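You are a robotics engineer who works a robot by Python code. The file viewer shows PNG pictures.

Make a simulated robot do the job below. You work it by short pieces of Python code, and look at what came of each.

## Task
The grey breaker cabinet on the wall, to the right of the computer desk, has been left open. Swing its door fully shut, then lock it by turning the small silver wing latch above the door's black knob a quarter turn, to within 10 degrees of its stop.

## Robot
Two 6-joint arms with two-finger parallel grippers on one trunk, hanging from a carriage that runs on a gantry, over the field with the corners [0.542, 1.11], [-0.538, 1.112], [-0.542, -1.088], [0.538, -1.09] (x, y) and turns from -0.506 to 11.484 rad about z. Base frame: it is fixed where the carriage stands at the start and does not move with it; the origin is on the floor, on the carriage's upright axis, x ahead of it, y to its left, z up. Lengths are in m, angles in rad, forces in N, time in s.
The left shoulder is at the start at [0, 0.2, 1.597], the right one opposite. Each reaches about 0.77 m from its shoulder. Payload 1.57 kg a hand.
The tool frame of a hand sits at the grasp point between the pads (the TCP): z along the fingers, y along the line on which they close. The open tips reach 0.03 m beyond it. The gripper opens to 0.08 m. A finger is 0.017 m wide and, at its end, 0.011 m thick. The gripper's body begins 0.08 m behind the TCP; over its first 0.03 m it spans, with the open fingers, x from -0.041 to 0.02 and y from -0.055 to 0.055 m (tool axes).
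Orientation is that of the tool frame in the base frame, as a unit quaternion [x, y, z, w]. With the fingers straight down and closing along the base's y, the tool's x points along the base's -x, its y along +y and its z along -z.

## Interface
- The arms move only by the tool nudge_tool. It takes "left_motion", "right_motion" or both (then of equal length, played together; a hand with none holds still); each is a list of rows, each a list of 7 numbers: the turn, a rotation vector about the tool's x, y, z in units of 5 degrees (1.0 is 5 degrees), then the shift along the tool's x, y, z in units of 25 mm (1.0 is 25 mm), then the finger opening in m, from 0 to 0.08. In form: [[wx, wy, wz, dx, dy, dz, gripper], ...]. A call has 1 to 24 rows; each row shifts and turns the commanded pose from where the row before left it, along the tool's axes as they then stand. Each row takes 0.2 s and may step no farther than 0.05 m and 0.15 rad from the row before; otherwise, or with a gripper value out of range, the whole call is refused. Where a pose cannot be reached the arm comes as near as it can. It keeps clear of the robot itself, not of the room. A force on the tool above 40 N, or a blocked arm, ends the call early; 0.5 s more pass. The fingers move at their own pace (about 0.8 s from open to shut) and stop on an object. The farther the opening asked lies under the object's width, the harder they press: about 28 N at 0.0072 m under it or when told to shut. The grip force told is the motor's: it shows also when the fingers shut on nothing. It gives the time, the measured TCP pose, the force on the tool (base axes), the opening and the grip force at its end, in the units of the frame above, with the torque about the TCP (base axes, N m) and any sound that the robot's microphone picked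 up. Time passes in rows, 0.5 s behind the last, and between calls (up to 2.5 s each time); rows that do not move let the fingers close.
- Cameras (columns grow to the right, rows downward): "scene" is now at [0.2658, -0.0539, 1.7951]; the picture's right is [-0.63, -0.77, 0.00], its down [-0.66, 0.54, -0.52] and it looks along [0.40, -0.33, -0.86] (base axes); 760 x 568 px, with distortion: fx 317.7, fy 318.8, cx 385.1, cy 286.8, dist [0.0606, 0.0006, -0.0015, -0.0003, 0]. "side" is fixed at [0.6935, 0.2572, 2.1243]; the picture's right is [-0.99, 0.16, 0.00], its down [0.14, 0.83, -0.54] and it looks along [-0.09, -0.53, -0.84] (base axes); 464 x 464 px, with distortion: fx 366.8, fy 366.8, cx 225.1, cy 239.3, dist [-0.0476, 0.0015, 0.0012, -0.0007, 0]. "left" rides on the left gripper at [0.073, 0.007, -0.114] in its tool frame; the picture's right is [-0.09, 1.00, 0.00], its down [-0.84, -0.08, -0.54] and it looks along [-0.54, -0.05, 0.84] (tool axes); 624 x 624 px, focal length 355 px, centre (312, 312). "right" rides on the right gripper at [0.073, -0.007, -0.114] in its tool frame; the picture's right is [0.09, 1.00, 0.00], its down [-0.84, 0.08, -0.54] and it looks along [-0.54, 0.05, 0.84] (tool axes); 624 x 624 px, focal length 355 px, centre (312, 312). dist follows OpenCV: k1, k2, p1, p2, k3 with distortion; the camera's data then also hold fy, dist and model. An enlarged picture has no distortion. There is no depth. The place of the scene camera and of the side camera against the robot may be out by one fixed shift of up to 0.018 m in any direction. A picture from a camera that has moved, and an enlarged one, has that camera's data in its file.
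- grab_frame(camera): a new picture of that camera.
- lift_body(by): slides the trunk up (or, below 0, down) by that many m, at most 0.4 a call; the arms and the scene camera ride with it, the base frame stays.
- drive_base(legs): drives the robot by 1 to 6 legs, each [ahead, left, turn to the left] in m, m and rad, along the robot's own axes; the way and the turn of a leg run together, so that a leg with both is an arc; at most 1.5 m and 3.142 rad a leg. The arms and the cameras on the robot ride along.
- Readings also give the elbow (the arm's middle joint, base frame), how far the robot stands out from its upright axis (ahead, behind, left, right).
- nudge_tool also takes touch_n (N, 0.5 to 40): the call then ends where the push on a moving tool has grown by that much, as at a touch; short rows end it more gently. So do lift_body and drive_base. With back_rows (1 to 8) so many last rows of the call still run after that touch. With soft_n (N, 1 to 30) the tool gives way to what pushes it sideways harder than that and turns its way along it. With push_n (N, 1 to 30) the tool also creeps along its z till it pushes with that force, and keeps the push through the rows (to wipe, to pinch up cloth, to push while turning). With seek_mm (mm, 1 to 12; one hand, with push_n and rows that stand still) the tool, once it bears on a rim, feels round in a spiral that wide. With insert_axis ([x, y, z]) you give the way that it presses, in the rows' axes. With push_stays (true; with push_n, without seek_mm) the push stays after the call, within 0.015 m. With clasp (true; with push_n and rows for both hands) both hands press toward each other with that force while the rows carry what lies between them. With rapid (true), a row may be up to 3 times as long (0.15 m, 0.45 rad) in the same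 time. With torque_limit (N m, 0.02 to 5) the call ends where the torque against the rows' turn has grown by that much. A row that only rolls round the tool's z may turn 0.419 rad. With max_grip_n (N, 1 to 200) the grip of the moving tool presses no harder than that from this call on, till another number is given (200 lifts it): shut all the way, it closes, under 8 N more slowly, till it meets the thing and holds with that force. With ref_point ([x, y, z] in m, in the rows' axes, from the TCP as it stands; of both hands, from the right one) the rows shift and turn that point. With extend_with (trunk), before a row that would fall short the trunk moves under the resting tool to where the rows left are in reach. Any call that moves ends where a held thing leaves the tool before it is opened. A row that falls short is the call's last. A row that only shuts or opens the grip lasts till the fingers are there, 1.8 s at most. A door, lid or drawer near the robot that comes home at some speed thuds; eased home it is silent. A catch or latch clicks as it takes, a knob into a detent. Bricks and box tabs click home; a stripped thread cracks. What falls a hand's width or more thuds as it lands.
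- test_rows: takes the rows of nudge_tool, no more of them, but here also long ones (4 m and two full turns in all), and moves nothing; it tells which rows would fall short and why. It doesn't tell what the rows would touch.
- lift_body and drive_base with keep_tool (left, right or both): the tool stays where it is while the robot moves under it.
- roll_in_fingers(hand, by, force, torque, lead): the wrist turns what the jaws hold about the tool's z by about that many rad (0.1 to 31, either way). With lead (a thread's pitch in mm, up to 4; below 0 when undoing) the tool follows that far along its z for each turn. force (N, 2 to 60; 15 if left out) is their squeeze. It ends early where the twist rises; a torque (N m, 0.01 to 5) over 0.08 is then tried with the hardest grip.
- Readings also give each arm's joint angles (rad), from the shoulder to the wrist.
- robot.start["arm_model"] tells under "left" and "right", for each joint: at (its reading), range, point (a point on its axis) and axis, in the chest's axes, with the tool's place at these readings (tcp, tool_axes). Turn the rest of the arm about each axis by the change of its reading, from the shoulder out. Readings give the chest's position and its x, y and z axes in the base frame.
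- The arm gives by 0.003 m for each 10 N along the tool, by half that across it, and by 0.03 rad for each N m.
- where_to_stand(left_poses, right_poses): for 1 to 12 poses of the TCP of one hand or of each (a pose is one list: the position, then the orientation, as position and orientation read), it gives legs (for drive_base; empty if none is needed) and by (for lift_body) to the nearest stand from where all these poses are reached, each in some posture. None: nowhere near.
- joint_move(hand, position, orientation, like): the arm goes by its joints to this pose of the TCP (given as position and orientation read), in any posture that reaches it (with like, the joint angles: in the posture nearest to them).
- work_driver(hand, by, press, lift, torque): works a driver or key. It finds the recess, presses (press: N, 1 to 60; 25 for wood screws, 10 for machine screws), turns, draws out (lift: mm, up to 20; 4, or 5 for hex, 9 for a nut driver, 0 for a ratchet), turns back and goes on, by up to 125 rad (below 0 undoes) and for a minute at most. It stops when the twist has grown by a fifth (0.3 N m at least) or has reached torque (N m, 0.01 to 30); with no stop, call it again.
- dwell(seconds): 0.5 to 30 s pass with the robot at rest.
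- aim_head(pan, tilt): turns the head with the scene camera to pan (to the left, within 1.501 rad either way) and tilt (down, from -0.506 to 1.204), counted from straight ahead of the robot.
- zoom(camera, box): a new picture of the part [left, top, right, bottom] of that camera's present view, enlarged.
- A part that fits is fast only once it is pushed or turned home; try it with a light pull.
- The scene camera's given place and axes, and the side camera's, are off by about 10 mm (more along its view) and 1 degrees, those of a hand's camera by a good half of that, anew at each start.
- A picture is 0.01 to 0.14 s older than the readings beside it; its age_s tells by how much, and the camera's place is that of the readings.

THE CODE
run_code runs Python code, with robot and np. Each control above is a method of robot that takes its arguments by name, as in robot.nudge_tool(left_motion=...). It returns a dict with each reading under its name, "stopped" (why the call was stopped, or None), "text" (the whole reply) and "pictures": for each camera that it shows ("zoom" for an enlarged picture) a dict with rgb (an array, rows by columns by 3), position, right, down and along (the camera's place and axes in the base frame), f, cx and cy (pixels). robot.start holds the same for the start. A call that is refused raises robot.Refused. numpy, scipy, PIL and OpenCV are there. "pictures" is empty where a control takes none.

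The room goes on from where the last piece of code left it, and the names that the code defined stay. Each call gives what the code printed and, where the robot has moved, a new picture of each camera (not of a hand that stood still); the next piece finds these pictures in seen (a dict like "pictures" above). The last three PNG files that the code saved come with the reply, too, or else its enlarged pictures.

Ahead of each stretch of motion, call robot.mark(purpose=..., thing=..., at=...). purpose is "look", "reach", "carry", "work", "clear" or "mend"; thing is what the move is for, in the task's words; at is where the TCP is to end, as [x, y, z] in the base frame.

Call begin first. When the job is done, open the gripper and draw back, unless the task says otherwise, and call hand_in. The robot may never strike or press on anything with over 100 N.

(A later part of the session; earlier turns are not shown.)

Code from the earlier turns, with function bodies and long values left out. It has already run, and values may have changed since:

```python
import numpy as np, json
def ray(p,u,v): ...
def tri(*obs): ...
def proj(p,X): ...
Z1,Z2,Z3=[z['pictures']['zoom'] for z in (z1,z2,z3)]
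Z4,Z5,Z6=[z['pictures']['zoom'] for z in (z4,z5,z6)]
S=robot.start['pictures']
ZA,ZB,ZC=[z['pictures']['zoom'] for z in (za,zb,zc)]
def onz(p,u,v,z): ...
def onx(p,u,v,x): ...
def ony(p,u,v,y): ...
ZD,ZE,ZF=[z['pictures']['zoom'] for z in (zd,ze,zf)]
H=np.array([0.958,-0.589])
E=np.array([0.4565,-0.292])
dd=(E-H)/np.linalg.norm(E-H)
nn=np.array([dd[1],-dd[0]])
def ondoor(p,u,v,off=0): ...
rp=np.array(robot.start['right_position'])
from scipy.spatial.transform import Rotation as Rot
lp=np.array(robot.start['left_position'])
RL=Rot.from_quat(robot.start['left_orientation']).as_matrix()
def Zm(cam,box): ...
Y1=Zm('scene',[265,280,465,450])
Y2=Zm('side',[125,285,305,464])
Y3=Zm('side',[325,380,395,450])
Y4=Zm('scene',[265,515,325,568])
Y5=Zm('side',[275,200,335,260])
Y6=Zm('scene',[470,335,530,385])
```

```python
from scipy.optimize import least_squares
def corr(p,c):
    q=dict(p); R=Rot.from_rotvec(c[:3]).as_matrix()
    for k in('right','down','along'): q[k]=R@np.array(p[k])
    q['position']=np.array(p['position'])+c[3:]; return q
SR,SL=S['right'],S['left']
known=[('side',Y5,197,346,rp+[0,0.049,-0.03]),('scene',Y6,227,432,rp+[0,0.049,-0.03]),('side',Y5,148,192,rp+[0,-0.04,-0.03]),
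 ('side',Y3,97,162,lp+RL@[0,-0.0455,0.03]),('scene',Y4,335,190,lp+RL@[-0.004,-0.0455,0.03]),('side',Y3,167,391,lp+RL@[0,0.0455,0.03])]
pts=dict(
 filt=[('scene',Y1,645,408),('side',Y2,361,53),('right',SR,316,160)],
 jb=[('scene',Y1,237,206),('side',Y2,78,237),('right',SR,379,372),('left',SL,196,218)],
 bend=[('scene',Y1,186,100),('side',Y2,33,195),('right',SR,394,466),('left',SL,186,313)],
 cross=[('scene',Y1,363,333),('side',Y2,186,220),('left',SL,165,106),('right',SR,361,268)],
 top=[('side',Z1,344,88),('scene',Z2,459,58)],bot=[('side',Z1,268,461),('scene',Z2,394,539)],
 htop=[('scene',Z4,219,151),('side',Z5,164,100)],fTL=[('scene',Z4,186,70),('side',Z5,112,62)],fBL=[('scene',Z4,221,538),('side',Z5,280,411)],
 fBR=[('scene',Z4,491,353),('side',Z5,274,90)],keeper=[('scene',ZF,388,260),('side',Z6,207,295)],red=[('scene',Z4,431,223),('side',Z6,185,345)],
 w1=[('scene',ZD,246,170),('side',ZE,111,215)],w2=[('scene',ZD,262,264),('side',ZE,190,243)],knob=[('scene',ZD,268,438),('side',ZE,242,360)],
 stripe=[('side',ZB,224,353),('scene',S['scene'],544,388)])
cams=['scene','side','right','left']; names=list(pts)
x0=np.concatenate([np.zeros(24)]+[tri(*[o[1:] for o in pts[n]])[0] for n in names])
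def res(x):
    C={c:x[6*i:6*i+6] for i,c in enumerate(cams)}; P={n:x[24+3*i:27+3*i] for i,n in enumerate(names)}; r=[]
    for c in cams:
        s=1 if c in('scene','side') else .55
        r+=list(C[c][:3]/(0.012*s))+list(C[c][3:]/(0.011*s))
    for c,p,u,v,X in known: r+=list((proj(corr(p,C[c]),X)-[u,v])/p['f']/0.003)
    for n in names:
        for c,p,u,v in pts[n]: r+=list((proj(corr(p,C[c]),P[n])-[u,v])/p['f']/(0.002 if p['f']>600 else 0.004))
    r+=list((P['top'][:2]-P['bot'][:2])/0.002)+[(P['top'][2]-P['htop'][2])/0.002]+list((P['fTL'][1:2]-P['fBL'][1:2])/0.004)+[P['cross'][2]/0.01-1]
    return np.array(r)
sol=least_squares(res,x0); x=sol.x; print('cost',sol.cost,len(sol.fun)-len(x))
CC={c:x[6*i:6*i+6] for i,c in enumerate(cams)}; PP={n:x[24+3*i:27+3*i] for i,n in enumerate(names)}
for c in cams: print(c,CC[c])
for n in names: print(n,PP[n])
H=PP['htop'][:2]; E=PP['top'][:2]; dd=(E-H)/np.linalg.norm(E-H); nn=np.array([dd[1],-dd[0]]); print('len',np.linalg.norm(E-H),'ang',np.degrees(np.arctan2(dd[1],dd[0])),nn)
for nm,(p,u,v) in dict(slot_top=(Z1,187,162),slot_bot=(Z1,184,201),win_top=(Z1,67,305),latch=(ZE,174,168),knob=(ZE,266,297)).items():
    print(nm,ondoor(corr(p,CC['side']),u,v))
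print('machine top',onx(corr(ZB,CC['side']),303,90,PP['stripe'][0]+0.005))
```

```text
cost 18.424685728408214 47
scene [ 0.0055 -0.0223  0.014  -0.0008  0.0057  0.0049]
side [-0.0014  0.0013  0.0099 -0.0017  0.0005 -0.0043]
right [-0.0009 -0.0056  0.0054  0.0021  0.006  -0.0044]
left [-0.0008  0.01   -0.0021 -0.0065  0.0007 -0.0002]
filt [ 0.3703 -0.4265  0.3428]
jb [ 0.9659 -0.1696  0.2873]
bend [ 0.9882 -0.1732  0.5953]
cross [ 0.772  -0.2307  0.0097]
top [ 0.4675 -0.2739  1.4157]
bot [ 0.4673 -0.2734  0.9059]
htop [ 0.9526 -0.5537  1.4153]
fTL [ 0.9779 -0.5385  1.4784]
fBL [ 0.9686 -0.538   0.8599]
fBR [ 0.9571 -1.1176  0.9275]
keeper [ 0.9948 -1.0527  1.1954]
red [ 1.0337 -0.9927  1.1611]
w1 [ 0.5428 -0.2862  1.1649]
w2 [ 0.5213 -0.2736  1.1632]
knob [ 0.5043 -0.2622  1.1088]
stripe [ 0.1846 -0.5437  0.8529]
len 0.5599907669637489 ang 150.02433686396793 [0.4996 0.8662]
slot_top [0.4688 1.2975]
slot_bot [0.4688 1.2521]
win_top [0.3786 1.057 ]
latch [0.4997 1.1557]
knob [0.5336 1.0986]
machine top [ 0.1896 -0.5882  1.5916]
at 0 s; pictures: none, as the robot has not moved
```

```python
AM=robot.start['arm_model']
def rotm(a,t):
    a=np.array(a,float);n=np.linalg.norm(a)
    if n<1e-9: return np.eye(3)
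    a/=n;K=np.array([[0,-a[2],a[1]],[a[2],0,-a[0]],[-a[1],a[0],0]]);return np.eye(3)+np.sin(t)*K+(1-np.cos(t))*K@K
def fk(hand,q):
    m=AM[hand];R=np.eye(3);t=np.zeros(3);P=[]
    for i in range(7):
        p=np.array(m['point'][i]);P.append(R@p+t)
        Ri=rotm(m['axis'][i],q[i]-m['at'][i]); t=R@(p-Ri@p)+t; R=R@Ri
    return R@np.array(m['tcp'])+t,R@np.array(m['tool_axes']).T,P
def Rz(a): return rotm([0,0,1],a)
def fkw(hand,q,base):
    p,R,P=fk(hand,q);B=Rz(base[2]);o=np.array([base[0],base[1],base[3]])
    return B@p+o,B@R,[B@a+o for a in P]
IDX=[0,1,3,4,5,6]
def ik(hand,p,R,base,q0):
    rg=np.array(AM[hand]['range'])[IDX]
    def f(v):
        q=np.zeros(7);q[IDX]=v;a,b,_=fkw(hand,q,base)
        return np.r_[a-p,0.2*Rot.from_matrix(b@R.T).as_rotvec()]
    s=least_squares(f,np.clip(np.array(q0)[IDX],rg[:,0]+1e-4,rg[:,1]-1e-4),bounds=(rg[:,0],rg[:,1]))
    q=np.zeros(7);q[IDX]=s.x;return q,np.linalg.norm(s.fun)
def handR(yaw,pitch,roll=0):
    # yaw: heading of the fingers, pitch: downward, roll 0: camera beneath
    z=np.array([np.cos(yaw)*np.cos(pitch),np.sin(yaw)*np.cos(pitch),-np.sin(pitch)]);y=np.array([-np.sin(yaw),np.cos(yaw),0]);x=np.cross(y,z)
    return np.c_[x,y,z]@Rz(roll)
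H=np.array([0.955,-0.558]);LD=0.565
def doorvec(a):
    # a: opening angle; returns along-door and outward normal
    d=np.array([-np.sin(a),-np.cos(a),0]);n=np.array([-np.cos(a),np.sin(a),0]);return d,n
def spheres(hand,q,base):
    p,R,P=fkw(hand,q,base);sh,el,wr=P[1],P[3],P[5];L=[]
    for t in np.linspace(0,1,6): L.append((sh+(el-sh)*t,0.06))
    for t in np.linspace(0,1,5): L.append((el+(wr-el)*t,0.048))
    L+=[(p+R@[0,0,-0.17],0.05),(p+R@[-0.01,0.025,-0.105],0.042),(p+R@[-0.01,-0.025,-0.105],0.042),(p+R@[0.08,0,-0.125],0.03),(p+R@[-0.05,0,-0.13],0.03)]
    return L
def dist_door(c,a):
    d,n=doorvec(a);v=c-np.r_[H,0];s=v@d
    return np.linalg.norm([max(-s,s-LD,0),v@n,max(0.9-c[2],c[2]-1.42,0)])
def dist_mach(c): return np.linalg.norm([max(c[0]-0.19,0),max(c[1]+0.545,0),max(c[2]-1.62,0)])
def clear(hand,q,base,a):
    L=spheres(hand,q,base)
    return min(dist_door(c,a)-r for c,r in L),min(0.96-c[0]-r for c,r in L),min(dist_mach(c)-r for c,r in L)
qL0=np.array(AM['left']['at']);qR0=np.array(AM['right']['at'])
def swing(base,r,z,y0,y1,p0,p1,roll=0,N=7,hand='left',verbose=True):
    q=qL0.copy();out=[]
    for t in np.linspace(0,1,N):
        a=np.radians(120)*(1-t);d,n=doorvec(a);tip=np.r_[H,z]+r*d+0.008*n
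        R=handR(np.radians(y0+(y1-y0)*t),np.radians(p0+(p1-p0)*t),roll);p=tip-0.03*R[:,2]
        q,e=ik(hand,p,R,base,q);c=clear(hand,q,base,a);out.append((q,e,c))
        if verbose: print(round(np.degrees(a)),q[IDX].round(2),round(e,3),np.round(c,3),round(np.degrees(np.arccos(-R[:,2]@n))))
    return out
for base,r,z,y0,y1,p0,p1 in [((0.52,-0.17,-1.4,1.597),0.25,1.19,-85,-45,30,25),((0.52,-0.15,-1.4,1.5),0.27,1.17,-85,-48,25,15),((0.52,-0.15,-1.4,1.597),0.3,1.355,-85,-48,0,5)]:
    print(base,r,z);swing(base,r,z,y0,y1,p0,p1)
```

```text
(0.52, -0.17, -1.4, 1.597) 0.25 1.19
120 [-0.08 -0.69  2.3   0.01 -0.56 -0.01] 0.0 [0.043 0.16  0.524] 45
100 [-0.5  -0.36  2.13 -0.62 -0.87  0.71] 0.0 [0.062 0.159 0.452] 36
80 [-0.49 -0.04  1.83 -0.7  -0.94  0.8 ] 0.0 [0.075 0.183 0.419] 29
60 [-0.4   0.25  1.45 -0.79 -0.88  0.91] 0.0 [0.079 0.183 0.407] 28
40 [-0.29  0.54  0.95 -0.95 -0.75  1.14] 0.0 [0.068 0.17  0.431] 32
20 [-0.15  0.9   0.25 -1.36 -0.55  1.64] 0.014 [0.053 0.106 0.487] 40
0 [-0.    0.93  0.25 -1.3  -0.47  1.56] 0.045 [0.028 0.033 0.53 ] 50
(0.52, -0.15, -1.4, 1.5) 0.27 1.17
120 [-0.34 -0.68  2.54 -0.33 -0.76  0.35] 0.0 [0.048 0.156 0.515] 42
100 [-0.57 -0.31  2.29 -0.65 -0.96  0.65] 0.008 [0.071 0.16  0.441] 31
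80 [-0.52  0.02  1.94 -0.74 -0.96  0.74] 0.008 [0.084 0.183 0.403] 23
60 [-0.44  0.32  1.53 -0.83 -0.92  0.86] 0.0 [0.086 0.183 0.391] 21
40 [-0.31  0.61  1.01 -1.02 -0.75  1.11] 0.0 [0.075 0.183 0.418] 27
20 [-0.17  0.98  0.25 -1.53 -0.56  1.73] 0.013 [0.057 0.113 0.48 ] 38
0 [-0.01  1.01  0.25 -1.51 -0.45  1.69] 0.046 [0.029 0.034 0.532] 50
(0.52, -0.15, -1.4, 1.597) 0.3 1.355
120 [-1.08 -0.77  2.48  1.66  1.   -1.73] 0.0 [0.062 0.036 0.505] 35
100 [-0.84 -0.31  2.28  1.9   0.94 -2.08] 0.0 [0.083 0.145 0.413] 21
80 [-0.68  0.05  1.94  1.98  0.91 -2.15] 0.0 [0.096 0.183 0.367] 8
60 [-0.52  0.37  1.52  1.94  0.83 -2.04] 0.0 [0.097 0.183 0.359] 7
40 [-0.36  0.68  0.98  1.76  0.72 -1.77] 0.0 [0.083 0.183 0.392] 21
20 [-0.2   1.06  0.25  1.37  0.62 -1.25] 0.016 [0.063 0.127 0.466] 34
0 [-0.03  1.1   0.25  1.45  0.48 -1.35] 0.048 [0.032 0.037 0.527] 48
at 0 s; pictures: none, as the robot has not moved
```

```python
from scipy.optimize import minimize
def body_spheres(qL,qR):
    L=spheres('left',qL,(0,0,0,1.597)); p,R,_=fkw('left',qL,(0,0,0,1.597))
    L+=[(p+R@[0,s*0.048,0.02],0.014) for s in(1,-1)]
    Rr=spheres('right',qR,(0,0,0,1.597))
    return L,Rr
def tipbase(T,a,r,h):
    d,n=doorvec(a);tip=H+r*d[:2]+0.006*n[:2];return np.r_[tip-Rz(h)[:2,:2]@T[:2],h]
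def evalplan(v,a1=108,a2=8,z=1.19,qL=qL0,verbose=False):
    psi,Lw,delta,r=v[:4];hs=v[4:]
    wr=np.array([Lw*np.cos(psi),-0.2+Lw*np.sin(psi),z]);R=handR(psi+delta,0);T=wr+0.255*R[:,2]
    # planar two-link elbow
    D=np.hypot(Lw,1.597-z);al=np.arctan2(Lw,1.597-z)-np.arccos(np.clip((0.3047**2+D*D-0.2375**2)/(2*0.3047*D),-1,1))
    el=np.array([0.3047*np.sin(al)*np.cos(psi),-0.2+0.3047*np.sin(al)*np.sin(psi),1.597-0.3047*np.cos(al)])
    SP=[(np.array([0,-0.2,1.597]),0.065),(el,0.065),(np.array([0,0.2,1.597]),0.065),(np.array([-0.03,0,1.597]),0.07)]+LS
    out=[]
    for a,h in zip(np.radians(np.linspace(a1,a2,len(hs))),hs):
        b=tipbase(T,a,r,h);B=Rz(h);W=[(B@c+[b[0],b[1],0],rr) for c,rr in SP]
        out.append([min(dist_mach(c)-rr for c,rr in W),min(0.975-c[0]-rr for c,rr in W),min(dist_door(c,a)-rr for c,rr in W),b[0],np.degrees(psi+delta+h+a)])
        if verbose: print(round(np.degrees(a)),b.round(3),np.round(out[-1],3))
    sh=B@[0,-0.2,1.597]+[b[0],b[1],0]
    return np.array(out),np.linalg.norm(sh-[0.69,-1.06,1.155]),T,wr
def solve(qL,**kw):
    global LS
    LS=body_spheres(qL,qR0)[0]
    def cons(x):
        o,dl,_,_=evalplan(x[1:],**kw)
        return np.r_[(o[:,:3]-x[0]).ravel(),0.525-o[:,3],(38-abs(o[:,4]))/100,0.51-dl]
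    x0=np.r_[0.05,-0.35,0.17,-0.2,0.44,np.radians(np.linspace(-45,12,7))]
    s=minimize(lambda x:-x[0]+0.03*np.sum(np.diff(x[5:])**2)+0.01*x[3]**2,x0,constraints=dict(type='ineq',fun=cons),bounds=[(0,0.2),(-1,0.5),(0.14,0.3),(-0.5,0.2),(0.3,0.45)]+[(-1.5,1)]*7,method='SLSQP')
    print(s.success,s.x.round(3));o=evalplan(s.x[1:],verbose=True,**kw);print(o[1:]);return s.x
xs=solve(qL0,a1=108,a2=6,z=1.19)
xs2=solve(qL0,a1=100,a2=6,z=1.19)
```

```text
True [ 0.136 -0.545  0.14  -0.5    0.45  -0.208 -0.213 -0.212 -0.208 -0.11
  0.166  0.441]
108 [ 0.388  0.12  -0.208] [ 0.43   0.199  0.297  0.388 36.251]
91 [ 0.367 -0.01  -0.213] [ 0.301  0.218  0.326  0.367 18.923]
74 [ 0.382 -0.142 -0.212] [0.191 0.203 0.355 0.382 1.994]
57 [ 0.434 -0.264 -0.208] [  0.136   0.153   0.362   0.434 -14.797]
40 [ 0.469 -0.382 -0.11 ] [  0.136   0.136   0.309   0.469 -26.152]
23 [ 0.448 -0.524  0.166] [  0.159   0.212   0.301   0.448 -27.36 ]
6 [ 0.467 -0.665  0.441] [  0.136   0.26    0.292   0.467 -28.575]
(np.float64(0.5100000000000001), array([ 0.2478, -0.4931,  1.19  ]), array([ 0.1197, -0.2725,  1.19  ]))
True [ 0.141 -0.883  0.14   0.172  0.45  -0.371 -0.331 -0.291 -0.254 -0.13
  0.129  0.385]
100 [ 0.422  0.071 -0.371] [ 0.393  0.141  0.325  0.422 38.   ]
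84 [ 0.394 -0.056 -0.331] [ 0.265  0.174  0.349  0.394 24.673]
69 [ 0.399 -0.181 -0.291] [ 0.165  0.174  0.369  0.399 11.281]
53 [ 0.438 -0.294 -0.254] [ 0.141  0.141  0.35   0.438 -2.253]
37 [ 0.459 -0.405 -0.13 ] [  0.141   0.142   0.286   0.459 -10.832]
22 [ 0.443 -0.54   0.129] [  0.153   0.21    0.28    0.443 -11.681]
6 [ 0.462 -0.671  0.385] [  0.141   0.249   0.273   0.462 -12.668]
(np.float64(0.5100000000000013), array([ 0.2821, -0.4745,  1.19  ]), array([ 0.0889, -0.3082,  1.19  ]))
at 0 s; pictures: none, as the robot has not moved
```

```python
print('pc',tri((corr(S['scene'],CC['scene']),249,539),(corr(SL,CC['left']),411,183)),tri((corr(S['scene'],CC['scene']),183,405),(corr(SL,CC['left']),382,357)))
def solve2(**kw):
    def cons(x):
        o,dl,_,_=evalplan(x,**kw)
        return np.r_[(o[:,:3]-0.115).ravel(),0.515-o[:,3],(34-abs(o[:,4]))/100,0.512-dl]
    x0=xs[1:].copy();x0[3]=0.43
    s=minimize(lambda x:np.sum(np.diff(x[4:])**2)+2*np.sum(np.diff(x[4:],2)**2)+0.05*x[2]**2+0.3*x[4]**2,x0,constraints=dict(type='ineq',fun=cons),bounds=[(-1,0.5),(0.14,0.3),(-0.5,0.2),(0.43,0.435)]+[(-1.5,1)]*7,method='SLSQP')
    print(s.success,s.x.round(3));o=evalplan(s.x,verbose=True,**kw);print(o[1:]);return s.x
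LS=body_spheres(qL0,qR0)[0]
v=solve2(a1=106,a2=8,z=1.19)
B0=(0,0,0,1.597)
Rrdy=handR(0,0);prdy=np.array([0.335,-0.19,1.19])
qrdy,e=ik('right',prdy,Rrdy,B0,[0,-0.1,0,1.3,0,0.4,0]);print(qrdy,e)
def allspheres(hand,q,base,w=0.0):
    p,R,_=fkw(hand,q,base)
    return spheres(hand,q,base)+[(p+R@[0,s*(w/2+0.006),zz],0.012) for s in(1,-1) for zz in(0.02,-0.01,-0.04,-0.07)]
KN=PP['knob']
for t in np.linspace(0,1,9):
    q=qR0+(qrdy-qR0)*t;L=allspheres('right',q,B0,0.08*(1-t))
    print(round(t,2),fkw('right',q,B0)[0],round(min(dist_door(c,np.radians(120))-r for c,r in L),3),round(min(dist_mach(c)-r for c,r in L),3))
```

```text
pc (array([0.4049, 0.2758, 0.8344]), [0.0049, 0.0049]) (array([0.8045, 0.292 , 0.829 ]), [0.0013, 0.0013])
True [-0.439  0.14  -0.5    0.435 -0.318 -0.316 -0.301 -0.253 -0.138  0.115
  0.422]
106 [ 0.42   0.096 -0.318] [ 0.417  0.149  0.295  0.42  34.   ]
90 [ 0.401 -0.026 -0.316] [ 0.296  0.169  0.326  0.401 17.773]
73 [ 0.409 -0.15  -0.301] [0.194 0.163 0.355 0.409 2.299]
57 [ 0.435 -0.27  -0.253] [  0.124   0.144   0.363   0.435 -11.32 ]
41 [ 0.456 -0.385 -0.138] [  0.115   0.143   0.302   0.456 -21.054]
24 [ 0.442 -0.521  0.115] [  0.143   0.208   0.289   0.442 -22.907]
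8 [ 0.445 -0.677  0.422] [  0.115   0.277   0.298   0.445 -21.606]
(np.float64(0.5120000120284405), array([ 0.2773, -0.4653,  1.19  ]), array([ 0.1267, -0.2595,  1.19  ]))
[-0.0866 -0.4299  0.      1.6236  0.232   0.3865 -0.2154] 5.8983123223903795e-12
0.0 [ 0.3074 -0.4465  0.9998] 0.166 0.075
0.12 [ 0.3463 -0.4216  0.9803] 0.128 0.114
0.25 [ 0.3774 -0.3903  0.9744] 0.096 0.152
0.38 [ 0.3988 -0.3544  0.982 ] 0.064 0.188
0.5 [ 0.409  -0.3162  1.0025] 0.034 0.222
0.62 [ 0.4073 -0.278   1.035 ] 0.032 0.251
0.75 [ 0.3937 -0.2427  1.0781] 0.044 0.268
0.88 [ 0.3691 -0.2126  1.1304] 0.081 0.281
1.0 [ 0.335 -0.19   1.19 ] 0.124 0.277
at 0 s; pictures: none, as the robot has not moved
```

```python
from scipy.spatial.transform import Slerp
def ease(t): return t*t*(3-2*t)
def mkrows(p0,R0,poses,grips):
    rows=[];p,R=np.array(p0,float),R0
    for (pn,Rn),g in zip(poses,grips):
        w=Rot.from_matrix(R.T@Rn).as_rotvec();d=R.T@(pn-p)
        assert np.linalg.norm(w)<0.149 or np.linalg.norm(w[:2])<1e-6,('turn',np.linalg.norm(w))
        assert np.linalg.norm(d)<0.0495,('step',np.linalg.norm(d))
        rows.append([float(a) for a in np.r_[w/np.radians(5),d/0.025,g]]);p,R=pn,Rn
    return rows
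def pose(rd,hand='right'):
    return np.array(rd[hand+'_position']),Rot.from_quat(rd[hand+'_orientation']).as_matrix()
def trap(N,ramp=3):
    v=np.minimum(np.minimum(np.arange(1,N+1),np.arange(N,0,-1))/(ramp+1),1.0);return np.cumsum(v)/v.sum()
qrdy,e=ik('right',np.array([0.355,-0.19,1.19]),handR(np.radians(1.6),0),B0,[0,-0.1,0,1.3,0,0.4,0]);print(qrdy,e)
N=18;poses=[];grips=[]
for t in trap(N):
    s=np.full(7,t);lead=1-(1-t)**1.7
    s[1]=s[3]=lead; s[5]=t**1.25
    q=qR0+(qrdy-qR0)*s;p,R,_=fkw('right',q,B0);poses.append((p,R));grips.append(0.08*max(0,1-1.6*t))
    L=allspheres('right',q,B0,grips[-1])
    print(round(t,2),p,round(min(dist_door(c,np.radians(120))-r for c,r in L),3),round(min(dist_mach(c)-r for c,r in L),3))
p0,R0=pose(robot.start)
rows1=mkrows(p0,R0,poses,grips)
print(robot.test_rows(right_motion=rows1)['text'])
def se2exp(l):
    a,b,th=l
    if abs(th)<1e-9: return np.array([a,b,0.])
    return np.array([(np.sin(th)*a-(1-np.cos(th))*b)/th,((1-np.cos(th))*a+np.sin(th)*b)/th,th])
def leg(b0,b1):
    d=Rz(-b0[2])[:2,:2]@(np.array(b1[:2])-b0[:2]);th=b1[2]-b0[2]
    if abs(th)<1e-9: return [float(d[0]),float(d[1]),0.]
    V=np.array([[np.sin(th),-(1-np.cos(th))],[1-np.cos(th),np.sin(th)]])/th
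    return [float(a) for a in np.r_[np.linalg.solve(V,d),th]]
def along(b0,l,t):
    e=se2exp(np.array(l)*t);return np.r_[np.array(b0[:2])+Rz(b0[2])[:2,:2]@e[:2],b0[2]+e[2]]
A=np.array([0.42,0.10,-0.318]);l1=leg(np.zeros(3),A);print(l1)
for t in np.linspace(0,1,11):
    b=np.r_[along(np.zeros(3),l1,t),1.597];L=allspheres('right',qrdy,b)
    print(b[:3],round(min(dist_door(c,np.radians(120))-r for c,r in L),3),round(min(np.linalg.norm(c-KN)-r-0.016 for c,r in L),3))
```

```text
[-0.0252 -0.372   0.      1.5901 -0.0074  0.3528  0.007 ] 3.2991587260017116e-11
0.02 [ 0.3088 -0.4418  0.9945] 0.162 0.081
0.05 [ 0.3123 -0.433   0.985 ] 0.154 0.092
0.1 [ 0.3178 -0.4202  0.9734] 0.144 0.108
0.17 [ 0.3248 -0.4033  0.9632] 0.131 0.128
0.23 [ 0.3312 -0.3864  0.9591] 0.12 0.148
0.3 [ 0.337  -0.3695  0.9607] 0.115 0.165
0.37 [ 0.3422 -0.3525  0.9679] 0.115 0.179
0.43 [ 0.3468 -0.3355  0.98  ] 0.105 0.192
0.5 [ 0.3508 -0.3184  0.9965] 0.095 0.205
0.57 [ 0.3541 -0.3013  1.0169] 0.087 0.218
0.63 [ 0.3566 -0.2841  1.0403] 0.081 0.23
0.7 [ 0.3582 -0.2669  1.0661] 0.078 0.241
0.77 [ 0.3589 -0.2496  1.0935] 0.079 0.253
0.83 [ 0.3586 -0.2324  1.1217] 0.083 0.264
0.9 [ 0.3574 -0.2153  1.1499] 0.092 0.275
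0.95 [ 0.3561 -0.2026  1.1705] 0.1 0.283
0.98 [ 0.3553 -0.1942  1.1837] 0.106 0.284
1.0 [ 0.355 -0.19   1.19 ] 0.109 0.283
right hand would fall short: row 4, 5, 6, 7, 8, 9, 10, 11, 12, 13, 14, 15, 16, 18 (row 4: joint 3 at its end (1 is at the shoulder); short by 0.019 m and 0.087 rad; another posture of the arm reaches the last pose; with extend_with the robot looks for a place from which the rows are in reach)
[0.4005546803974551, 0.16593587628510836, -0.318]
[0. 0. 0.] 0.109 0.139
[ 0.0403  0.016  -0.0318] 0.089 0.116
[ 0.0811  0.0306 -0.0636] 0.078 0.098
[ 0.1224  0.044  -0.0954] 0.078 0.086
[ 0.164   0.056  -0.1272] 0.074 0.084
[ 0.206   0.0667 -0.159 ] 0.057 0.087
[ 0.2483  0.0761 -0.1908] 0.049 0.072
[ 0.291   0.0841 -0.2226] 0.052 0.064
[ 0.3338  0.0908 -0.2544] 0.066 0.062
[ 0.3768  0.0961 -0.2862] 0.083 0.068
[ 0.42   0.1   -0.318] 0.098 0.082
at 0 s; pictures: scene, side
```

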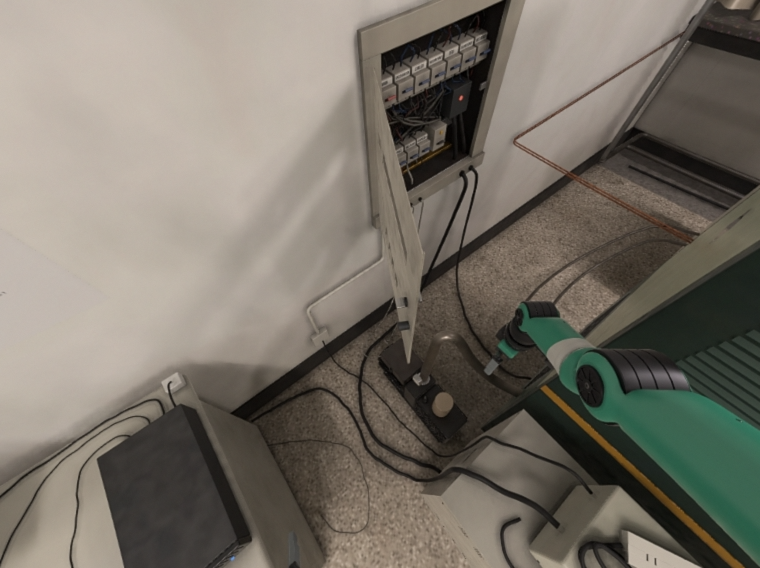

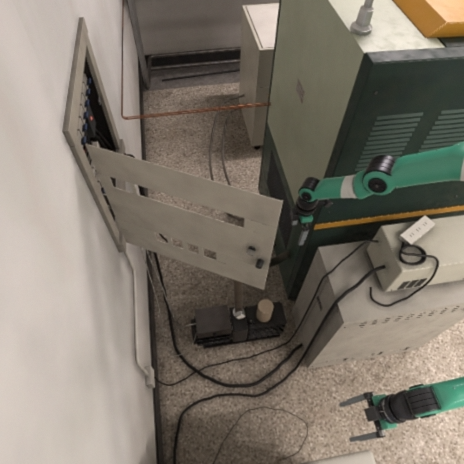

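```python
def variant(N,pl,pw,ramp,qe=qrdy,pyaw=1.0):
    poses=[];grips=[];cl=[]
    for t in trap(N,ramp):
        s=np.full(7,t**pyaw);lead=1-(1-t)**pl
        s[1]=s[3]=lead; s[5]=t**pw
        q=qR0+(qe-qR0)*s;p,R,_=fkw('right',q,B0);poses.append((p,R));grips.append(0.08*max(0,1-1.6*t))
        L=allspheres('right',q,B0,grips[-1]);cl.append(min(dist_door(c,np.radians(120))-r for c,r in L))
    return mkrows(p0,R0,poses,grips),min(cl)
for N,pl,pw,ramp in [(18,1.7,1.0,3),(18,2.2,1.0,1),(18,2.2,1.25,0),(18,1.7,1.5,1),(18,2.5,0.9,2),(18,1.4,1.6,3)]:
    try:
        r,c=variant(N,pl,pw,ramp);print(N,pl,pw,ramp,round(c,3),robot.test_rows(right_motion=r)['text'][:200])
    except AssertionError as e: print(N,pl,pw,ramp,e)
```

```text
18 1.7 1.0 3 0.07 every row is in reach
18 2.2 1.0 1 0.085 right hand would fall short: row 3, 4, 5, 6, 7, 8, 9, 10, 11, 12, 13, 14, 15, 17 (row 3: joint 3 at its end (1 is at the shoulder); short by 0.018 m and 0.105 rad; another posture of the arm reaches t
18 2.2 1.25 0 0.09 every row is in reach
18 1.7 1.5 1 0.085 right hand would fall short: row 3, 4, 5, 6, 7, 8, 9, 10, 11, 12, 13, 14, 15, 16, 17 (row 3: joint 3 at its end (1 is at the shoulder); short by 0.01 m and 0.035 rad; another posture of the arm reache
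18 2.5 0.9 2 0.087 right hand would fall short: row 3, 4, 5, 6, 7, 8, 9, 10, 11, 12, 13, 14, 16, 18 (row 3: joint 3 at its end (1 is at the shoulder); short by 0.018 m and 0.122 rad; another posture of the arm reaches t
18 1.4 1.6 3 ('turn', np.float64(0.14997237437711677))
at 0 s; pictures: scene, side
```

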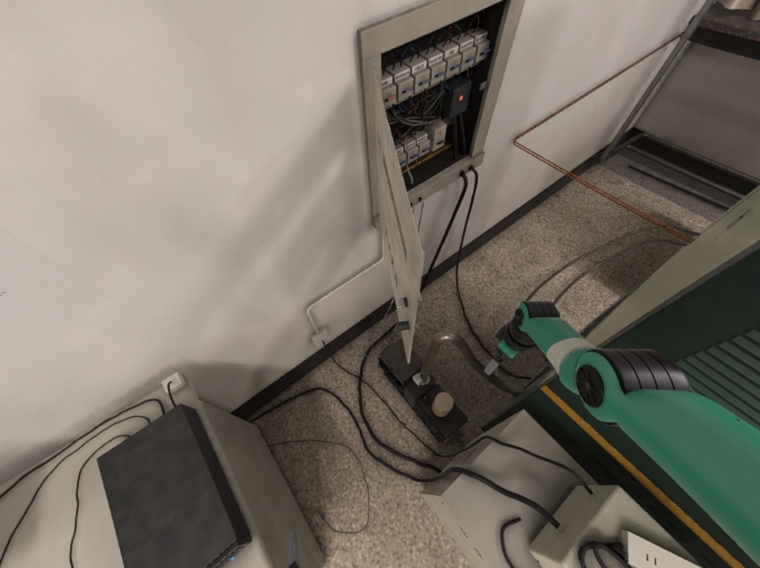

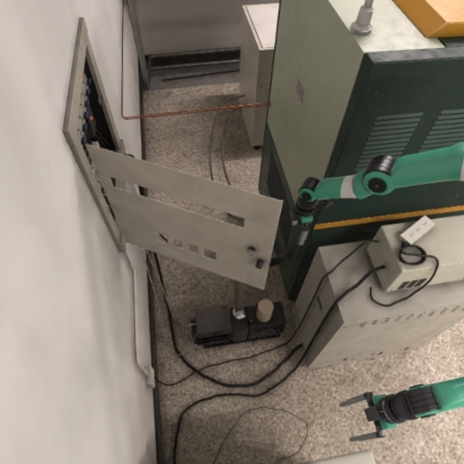

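```python
from scipy.interpolate import PchipInterpolator as PC
def variant2(N,k,verbose=False):
    T=[0,0.08,0.25,0.5,0.75,1]
    s4=PC(T,[0,0.13+k,0.40+k,0.72,0.92,1]);s2=PC(T,[0,0.03,0.27,0.68,0.92,1]);s6=PC(T,[0,0.005,0.10,0.38,0.69,1]);s1=PC(T,[0,0.04,0.2,0.5,0.77,1])
    poses=[];grips=[];cl=[]
    for t in trap(N,2):
        s=np.full(7,float(s1(t)));s[1]=s2(t);s[3]=s4(t);s[5]=s6(t)
        q=qR0+(qrdy-qR0)*s;p,R,_=fkw('right',q,B0);poses.append((p,R));grips.append(0.08*max(0,1-1.6*t))
        L=allspheres('right',q,B0,grips[-1]);cl.append(min(dist_door(c,np.radians(120))-r for c,r in L))
        if verbose: print(p,round(cl[-1],3))
    return mkrows(p0,R0,poses,grips),min(cl)
for N,k in [(18,0),(17,0),(19,-0.02),(18,0.02),(20,-0.04)]:
    try:
        r,c=variant2(N,k,verbose=(N,k)==(18,0));print(N,k,round(c,3),robot.test_rows(right_motion=r)['text'][:200])
    except AssertionError as e: print(N,k,e)
```

```text
[ 0.3209 -0.4543  1.0066] 0.163
[ 0.3433 -0.4639  1.0172] 0.156
[ 0.368  -0.4651  1.0251] 0.143
[ 0.3769 -0.4482  1.0169] 0.125
[ 0.3791 -0.4252  1.0074] 0.11
[ 0.3786 -0.4004  1.0012] 0.099
[ 0.3727 -0.3723  0.9967] 0.098
[ 0.3649 -0.3449  0.9978] 0.093
[ 0.3599 -0.3215  1.0065] 0.087
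[ 0.3576 -0.3013  1.0213] 0.083
[ 0.3549 -0.2821  1.0402] 0.083
[ 0.3534 -0.2644  1.0624] 0.084
[ 0.3547 -0.2482  1.0867] 0.083
[ 0.3564 -0.2329  1.1121] 0.085
[ 0.3562 -0.2179  1.1379] 0.091
[ 0.3553 -0.2036  1.164 ] 0.1
[ 0.355  -0.1945  1.1814] 0.106
[ 0.355 -0.19   1.19 ] 0.109
18 0 0.083 right hand would fall short: row 3, 4, 5, 6, 7, 8, 9, 10, 11, 12, 13, 14, 15, 16, 18 (row 3: joint 3 at its end (1 is at the shoulder); short by 0.008 m and 0.035 rad; another posture of the arm reach
17 0 0.083 right hand would fall short: row 3, 4, 5, 6, 7, 8, 9, 10, 11, 12, 13, 14, 15, 17 (row 3: joint 3 at its end (1 is at the shoulder); short by 0.008 m and 0.035 rad; another posture of the arm reaches t
19 -0.02 0.083 right hand would fall short: row 4, 5, 6, 7, 8, 9, 10, 11, 12, 13, 14, 15, 16, 17, 19 (row 4: joint 3 at its end (1 is at the shoulder); short by 0.017 m and 0.07 rad; another posture of the arm reach
18 0.02 0.083 right hand would fall short: row 3, 4, 5, 6, 7, 8, 9, 10, 11, 12, 13, 14, 15, 16, 18 (row 3: joint 3 at its end (1 is at the shoulder); short by 0.018 m and 0.07 rad; another posture of the arm reache
20 -0.04 0.082 right hand would fall short: row 4, 5, 6, 7, 8, 9, 10, 11, 12, 13, 14, 15, 16, 17, 18, 20 (row 4: joint 3 at its end (1 is at the shoulder); short by 0.008 m and 0.035 rad; another posture of the arm
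at 0 s; pictures: scene, side
```

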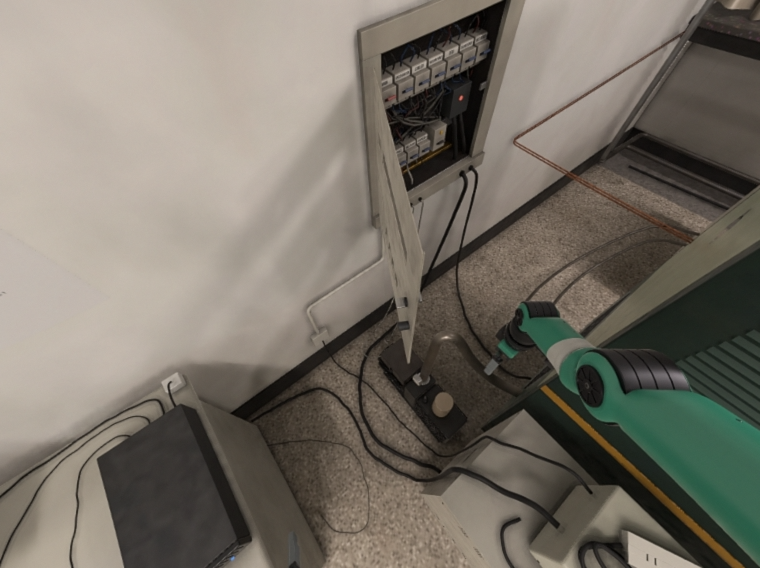

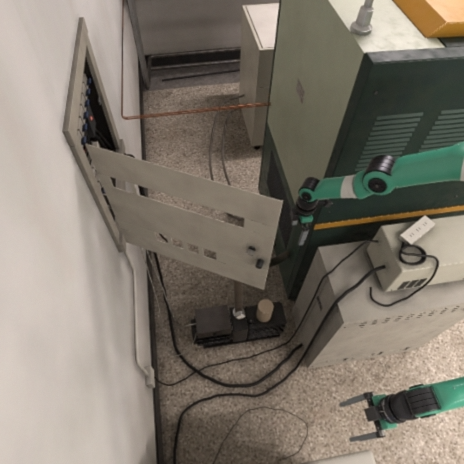

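```python
def variant3(N,a4,a2,a6,ramp=2,verbose=False):
    T=[0,0.08,0.25,0.5,0.75,1]
    s4=PC(T,[0,a4,0.36,0.70,0.92,1]);s2=PC(T,[0,a2,0.38,0.72,0.93,1]);s6=PC(T,[0,a6,0.24,0.46,0.72,1]);s1=PC(T,[0,0.07,0.24,0.5,0.77,1])
    poses=[];grips=[];cl=[]
    for t in trap(N,ramp):
        s=np.full(7,float(s1(t)));s[1]=s2(t);s[3]=s4(t);s[5]=s6(t)
        q=qR0+(qrdy-qR0)*s;p,R,_=fkw('right',q,B0);poses.append((p,R));grips.append(0.08*max(0,1-1.6*t))
        L=allspheres('right',q,B0,grips[-1]);cl.append(min(dist_door(c,np.radians(120))-r for c,r in L))
        if verbose: print(p,round(cl[-1],3))
    return mkrows(p0,R0,poses,grips),min(cl)
for a4,a2,a6 in [(0.10,0.10,0.08),(0.10,0.12,0.08),(0.08,0.08,0.08),(0.12,0.08,0.08),(0.12,0.13,0.10),(0.10,0.06,0.1),(0.06,0.09,0.08),(0.14,0.14,0.06)]:
  for N,ramp in((18,2),(18,0),(17,1)):
    try:
        r,c=variant3(N,a4,a2,a6,ramp);print(a4,a2,a6,N,ramp,round(c,3),robot.test_rows(right_motion=r)['text'][:50])
    except AssertionError as e: print(a4,a2,a6,N,e)
```

```text
0.1 0.1 0.08 18 2 0.085 every row is in reach
0.1 0.1 0.08 18 0 0.085 every row is in reach
0.1 0.1 0.08 17 1 0.085 every row is in reach
0.1 0.12 0.08 18 2 0.085 every row is in reach
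0.1 0.12 0.08 18 0 0.085 every row is in reach
0.1 0.12 0.08 17 1 0.085 every row is in reach
0.08 0.08 0.08 18 2 0.085 every row is in reach
0.08 0.08 0.08 18 0 0.085 right hand would fall short: row 3, 4, 5, 6, 7, 8,
0.08 0.08 0.08 17 1 0.085 every row is in reach
0.12 0.08 0.08 18 2 0.085 every row is in reach
0.12 0.08 0.08 18 0 0.085 every row is in reach
0.12 0.08 0.08 17 1 0.085 right hand would fall short: row 3, 4, 5, 6, 7, 8,
0.12 0.13 0.1 18 2 0.085 every row is in reach
0.12 0.13 0.1 18 0 0.085 every row is in reach
0.12 0.13 0.1 17 1 0.085 right hand would fall short: row 3, 4, 5, 6, 7, 8,
0.1 0.06 0.1 18 2 0.085 right hand would fall short: row 4, 5, 6, 7, 8, 9,
0.1 0.06 0.1 18 0 0.085 every row is in reach
0.1 0.06 0.1 17 1 0.085 right hand would fall short: row 3, 4, 5, 6, 7, 8,
0.06 0.09 0.08 18 2 0.085 right hand would fall short: row 4, 5, 6, 7, 8, 9,
0.06 0.09 0.08 18 0 0.085 right hand would fall short: row 3, 4, 5, 6, 7, 8,
0.06 0.09 0.08 17 1 0.085 every row is in reach
0.14 0.14 0.06 18 2 0.085 every row is in reach
0.14 0.14 0.06 18 0 0.085 every row is in reach
0.14 0.14 0.06 17 1 0.085 right hand would fall short: row 3, 4, 5, 6, 7, 8,
at 0 s; pictures: scene, side
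```

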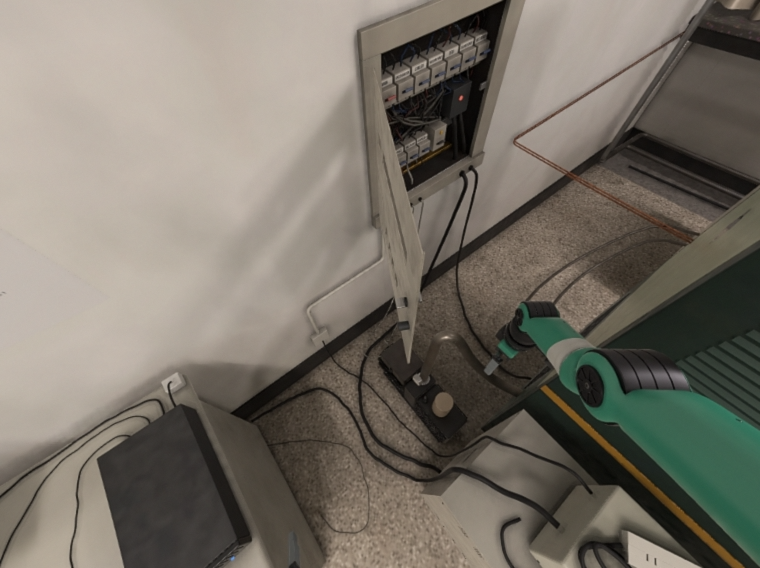

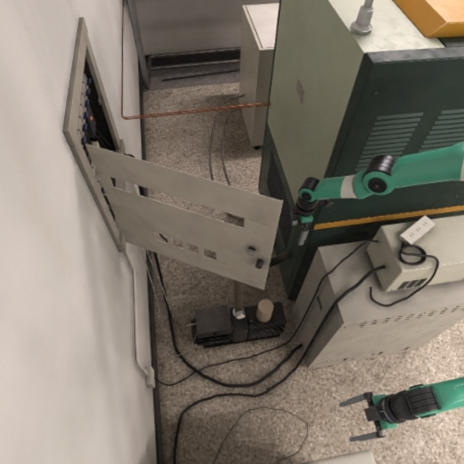

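```python
def chk(qe,A):
    c1=[];zs=[]
    for t in np.linspace(0,1,21):
        q=qR0+(qe-qR0)*t;L=allspheres('right',q,B0,0.08);c1.append(min(dist_door(c,np.radians(120))-r for c,r in L));zs.append(fkw('right',q,B0)[0][2])
    l=leg(np.zeros(3),A);c2=[];c3=[]
    for t in np.linspace(0,1,21):
        b=np.r_[along(np.zeros(3),l,t),1.597];L=allspheres('right',qe,b,0.08)
        c2.append(min(dist_door(c,np.radians(120))-r for c,r in L));c3.append(min(np.linalg.norm(c-KN)-r-0.016 for c,r in L))
    p,R,P=fkw('right',qe,B0)
    print(qe[IDX],'tcp',p,'wr',P[5],'pitch',round(np.degrees(-np.arcsin(R[2,2]))),'clear',np.round([min(c1),min(c2),min(c3),min(zs)],3))
for qe in [(-0.15,-0.5,1.55,0.17),(-0.15,-0.55,1.65,0.12),(-0.2,-0.5,1.5,0.1),(-0.2,-0.6,1.75,0.1),(-0.2,-0.45,1.62,-0.3),(-0.2,-0.5,1.6,-0.1),(-0.2,-0.4,1.3,0.1),(-0.2,-0.6,1.65,0.1)]:
    chk(np.array([qe[0],qe[1],0,qe[2],0,qe[3],0]),A)
```

```text
[-0.15 -0.5   1.55  0.    0.17  0.  ] tcp [ 0.2795 -0.1573  1.0918] wr [ 0.0706 -0.1889  1.1691] pitch 20 clear [0.083 0.084 0.059 0.954]
[-0.15 -0.55  1.65  0.    0.12  0.  ] tcp [ 0.2727 -0.1583  1.1075] wr [ 0.0638 -0.1899  1.1848] pitch 20 clear [0.086 0.085 0.057 0.955]
[-0.2 -0.5  1.5  0.   0.1  0. ] tcp [ 0.2591 -0.147   1.0579] wr [ 0.0626 -0.1869  1.16  ] pitch 27 clear [0.09  0.097 0.069 0.946]
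[-0.2  -0.6   1.75  0.    0.1   0.  ] tcp [ 0.2656 -0.1457  1.1306] wr [ 0.0563 -0.1881  1.2015] pitch 18 clear [0.086 0.097 0.072 0.957]
[-0.2  -0.45  1.62  0.   -0.3   0.  ] tcp [ 0.2683 -0.1452  1.0421] wr [ 0.0997 -0.1793  1.1872] pitch 40 clear [0.084 0.095 0.067 0.952]
[-0.2 -0.5  1.6  0.  -0.1  0. ] tcp [ 0.2624 -0.1463  1.0571] wr [ 0.0769 -0.184   1.1787] pitch 33 clear [0.088 0.096 0.069 0.949]
[-0.2 -0.4  1.3  0.   0.1  0. ] tcp [ 0.2602 -0.1468  1.011 ] wr [ 0.0747 -0.1844  1.1326] pitch 33 clear [0.089 0.096 0.072 0.938]
[-0.2  -0.6   1.65  0.    0.1   0.  ] tcp [ 0.2442 -0.15    1.0902] wr [ 0.043  -0.1908  1.1821] pitch 24 clear [0.094 0.099 0.074 0.948]
at 0 s; pictures: none, as the robot has not moved
```

```python
qe=np.array([-0.15,-0.52,0,1.63,0,0.19,0]);chk(qe,A)
p,R,_=fkw('right',qe,B0)
robot.mark(purpose='reach',thing='breaker cabinet door',at=[float(a) for a in p])
r1=robot.joint_move(hand='right',position=[float(a) for a in p],orientation=[float(a) for a in Rot.from_matrix(R).as_quat()],like=[float(a) for a in qe])
print(r1['text'])
```

```text
[-0.15 -0.52  1.63  0.    0.19  0.  ] tcp [ 0.2877 -0.156   1.1228] wr [ 0.0734 -0.1885  1.183 ] pitch 16 clear [0.075 0.084 0.056 0.959]
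time: 2.8
left_position: [0.3207, 0.1994, 1.0007]
left_orientation: [0.0, 0.969, 0.0, 0.248]
left_ft_force: [-0.3, -0.7, -0.8]
left_wrist_torque: [0.01, 0.01, 0.0]
left_width: 0.08
left_gripper_force: 0.0
left_joint angles: [0.0, -0.124, 0.0, 1.424, 0.0, -0.799, 0.0]
left_elbow: [-0.0047, 0.2007, 1.2907]
right_position: [0.2881, -0.1562, 1.1222]
right_orientation: [-0.061, 0.795, 0.045, 0.602]
right_ft_force: [-0.2, -0.2, 0.1]
right_wrist_torque: [0.02, -0.04, 0.02]
right_width: 0.0798
right_gripper_force: 0.0
right_joint angles: [-0.152, -0.52, 0.0, 1.628, 0.005, 0.19, -0.007]
right_elbow: [-0.1226, -0.2171, 1.3177]
trunk travel left (down, up): [-0.597, 0.039]
robot x, y, heading: [0.0008, 0.0022, -0.001]
stands out: [0.343, 0.186, 0.263, 0.271]
chest position: [-0.0009, -0.0006, 1.5971]
chest axes: [[1.0, 0.0, 0.0], [0.0, 1.0, 0.0], [0.0, 0.0, 1.0]]
head pan, tilt: [-0.686, 1.026]
at 3 s; pictures: scene, right, side
```

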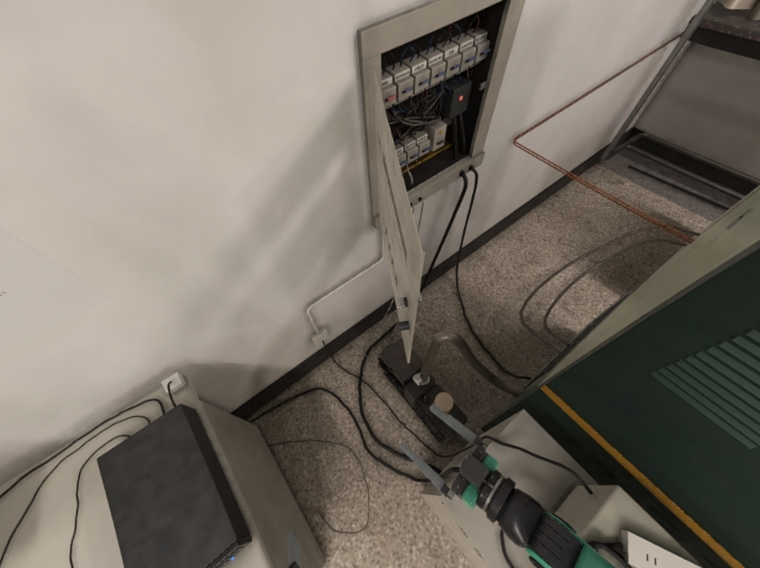

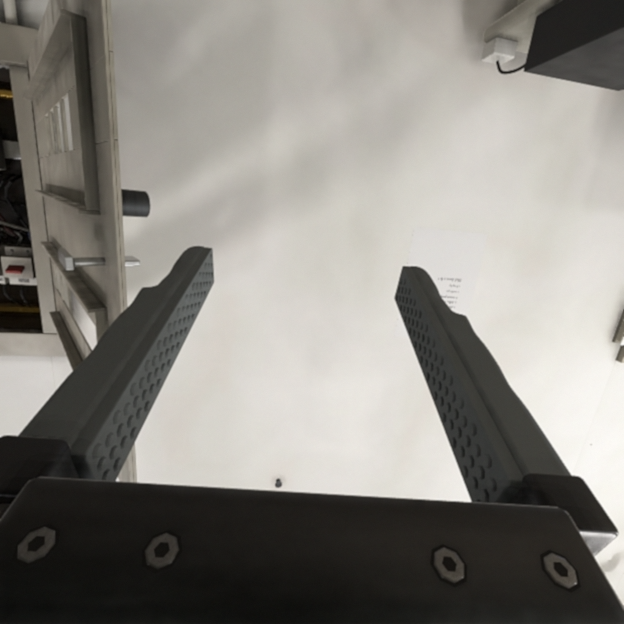

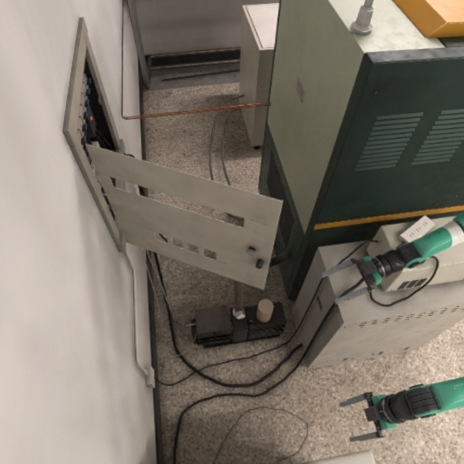

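```python
P1=dict(seen)
W1=Zm('right',[0,160,170,330])
W2=Zm('scene',[385,390,505,500])
W3=Zm('side',[310,245,390,325])
for n in('knob','w1','w2','htop','top','bot'): print(n,proj(corr(W1,CC['right']),PP[n]),proj(corr(P1['right'],CC['right']),PP[n]))
```

```text
knob [516.849  226.8636] [140.8287 221.8212]
w1 [471.8874 418.2249] [128.5805 273.9506]
w2 [498.6367 431.9636] [135.8674 277.6932]
htop [217.6282 666.1257] [ 59.3169 341.4821]
top [ 493.4448 1353.5102] [134.4531 528.735 ]
bot [  318.518  -1028.8496] [  86.8006 -120.252 ]
at 3 s; pictures: 061_zoom.png, 062_zoom.png, 063_zoom.png
```

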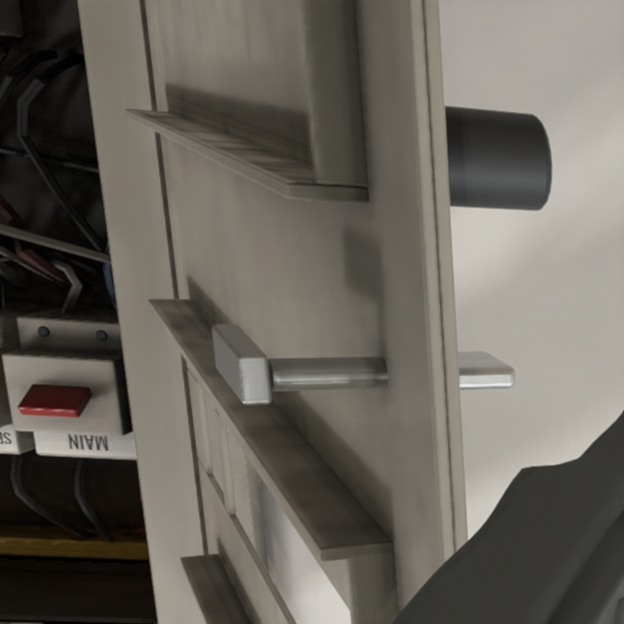

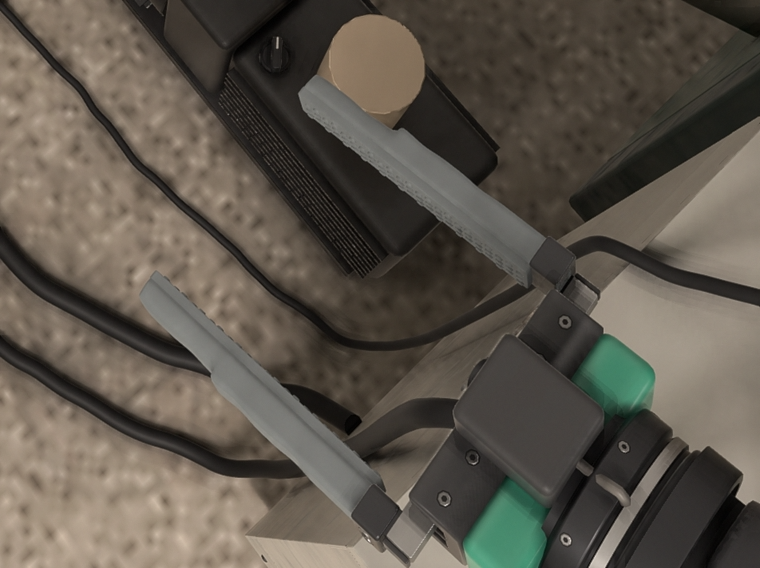

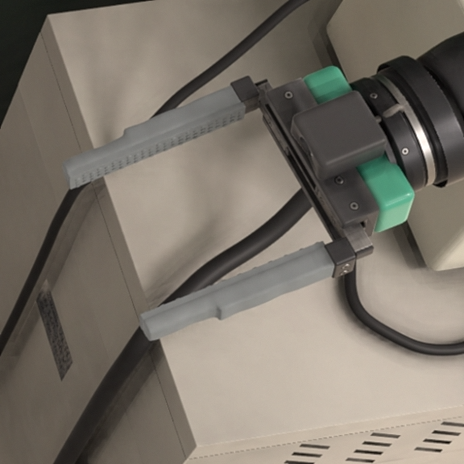

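```python
def corr(p,c):
    q=dict(p); M=np.c_[p['right'],p['down'],p['along']]; M2=M@Rot.from_rotvec(c[:3]).as_matrix()
    q['right'],q['down'],q['along']=M2.T; q['position']=np.array(p['position'])+M@c[3:]; return q
p1,R1=pose(r1)
known+=[('scene',W2,150,281,p1+R1@[-0.004,0.0455,0.03]),('scene',W2,310,86,p1+R1@[-0.004,-0.0455,0.03]),('side',W3,144,327,p1+R1@[0,0.0455,0.03]),('side',W3,68,174,p1+R1@[0,-0.0455,0.03])]
PR=P1['right']
known+=[('right',PR,212,249,p1+R1@[0.0085,-0.04,0.03]),('right',PR,214,279,p1+R1@[-0.0085,-0.04,0.03]),('right',PR,403,266,p1+R1@[0.0085,0.04,0.03]),('right',PR,396,296,p1+R1@[-0.0085,0.04,0.03])]
pts['knob'].append(('right',W1,548,162));pts['w2'].append(('right',W1,514,380));pts['w1'].append(('right',W1,486,358))
pts['sock']=[('scene',S['scene'],171,383),('right',PR,497,61)]
def BA():
    global CC,PP,names
    names=list(pts)
    x0=np.concatenate([np.zeros(24)]+[tri(*[o[1:] for o in pts[n]])[0] for n in names])
    def res(x,lab=None):
        C={c:x[6*i:6*i+6] for i,c in enumerate(cams)}; P={n:x[24+3*i:27+3*i] for i,n in enumerate(names)}; r=[]
        for c in cams:
            s=1 if c in('scene','side') else .55
            r+=list(C[c][:3]/(0.012*s))+list(C[c][3:]/(np.array([0.009,0.009,0.016])*s))
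        for c,p,u,v,X in known:
            e=(proj(corr(p,C[c]),X)-[u,v])/p['f']/(0.003 if c in('scene','side') else 0.008);r+=list(e)
            if lab and abs(e).max()>2: print('known',c,u,v,e)
        for n in names:
            for c,p,u,v in pts[n]:
                e=(proj(corr(p,C[c]),P[n])-[u,v])/p['f']/(0.002 if p['f']>600 else 0.004);r+=list(e)
                if lab and abs(e).max()>2: print(n,c,u,v,e)
        r+=list((P['top'][:2]-P['bot'][:2])/0.002)+[(P['top'][2]-P['htop'][2])/0.002]+list((P['fTL'][1:2]-P['fBL'][1:2])/0.004)+[P['cross'][2]/0.01-1]
        return np.array(r)
    sol=least_squares(res,x0,loss='soft_l1',f_scale=2); x=sol.x; print('cost',sol.cost,len(sol.fun)-len(x));res(x,True)
    CC={c:x[6*i:6*i+6] for i,c in enumerate(cams)}; PP={n:x[24+3*i:27+3*i] for i,n in enumerate(names)}
    for c in cams: print(c,CC[c])
    for n in names: print(n,PP[n])
BA()
```

```text
cost 25.59437610821636 70
cross right 361 268 [-0.6398  3.4597]
scene [ 0.0151 -0.022  -0.0026 -0.0059  0.0045 -0.0027]
side [ 0.004  -0.0052 -0.0104  0.0007  0.0086  0.005 ]
right [-0.0024  0.0071 -0.0067 -0.0014  0.0009  0.0064]
left [ 0.011  -0.0016 -0.0004  0.0001 -0.003  -0.0069]
filt [ 0.3715 -0.4294  0.3315]
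jb [ 0.9675 -0.1697  0.2828]
bend [ 0.9899 -0.1731  0.5918]
cross [ 0.773  -0.2308  0.0088]
top [ 0.4689 -0.2733  1.4098]
bot [ 0.4687 -0.273   0.9004]
htop [ 0.9565 -0.5547  1.4095]
fTL [ 0.9819 -0.5393  1.4729]
fBL [ 0.9718 -0.539   0.8529]
fBR [ 0.9621 -1.124   0.9191]
keeper [ 1.     -1.0582  1.1884]
red [ 1.0389 -0.9975  1.154 ]
w1 [ 0.5455 -0.2871  1.155 ]
w2 [ 0.523  -0.2742  1.1559]
knob [ 0.5065 -0.2607  1.1004]
stripe [ 0.1853 -0.5445  0.8466]
sock [0.9237 0.3095 0.7786]
at 3 s; pictures: none, as the robot has not moved
```

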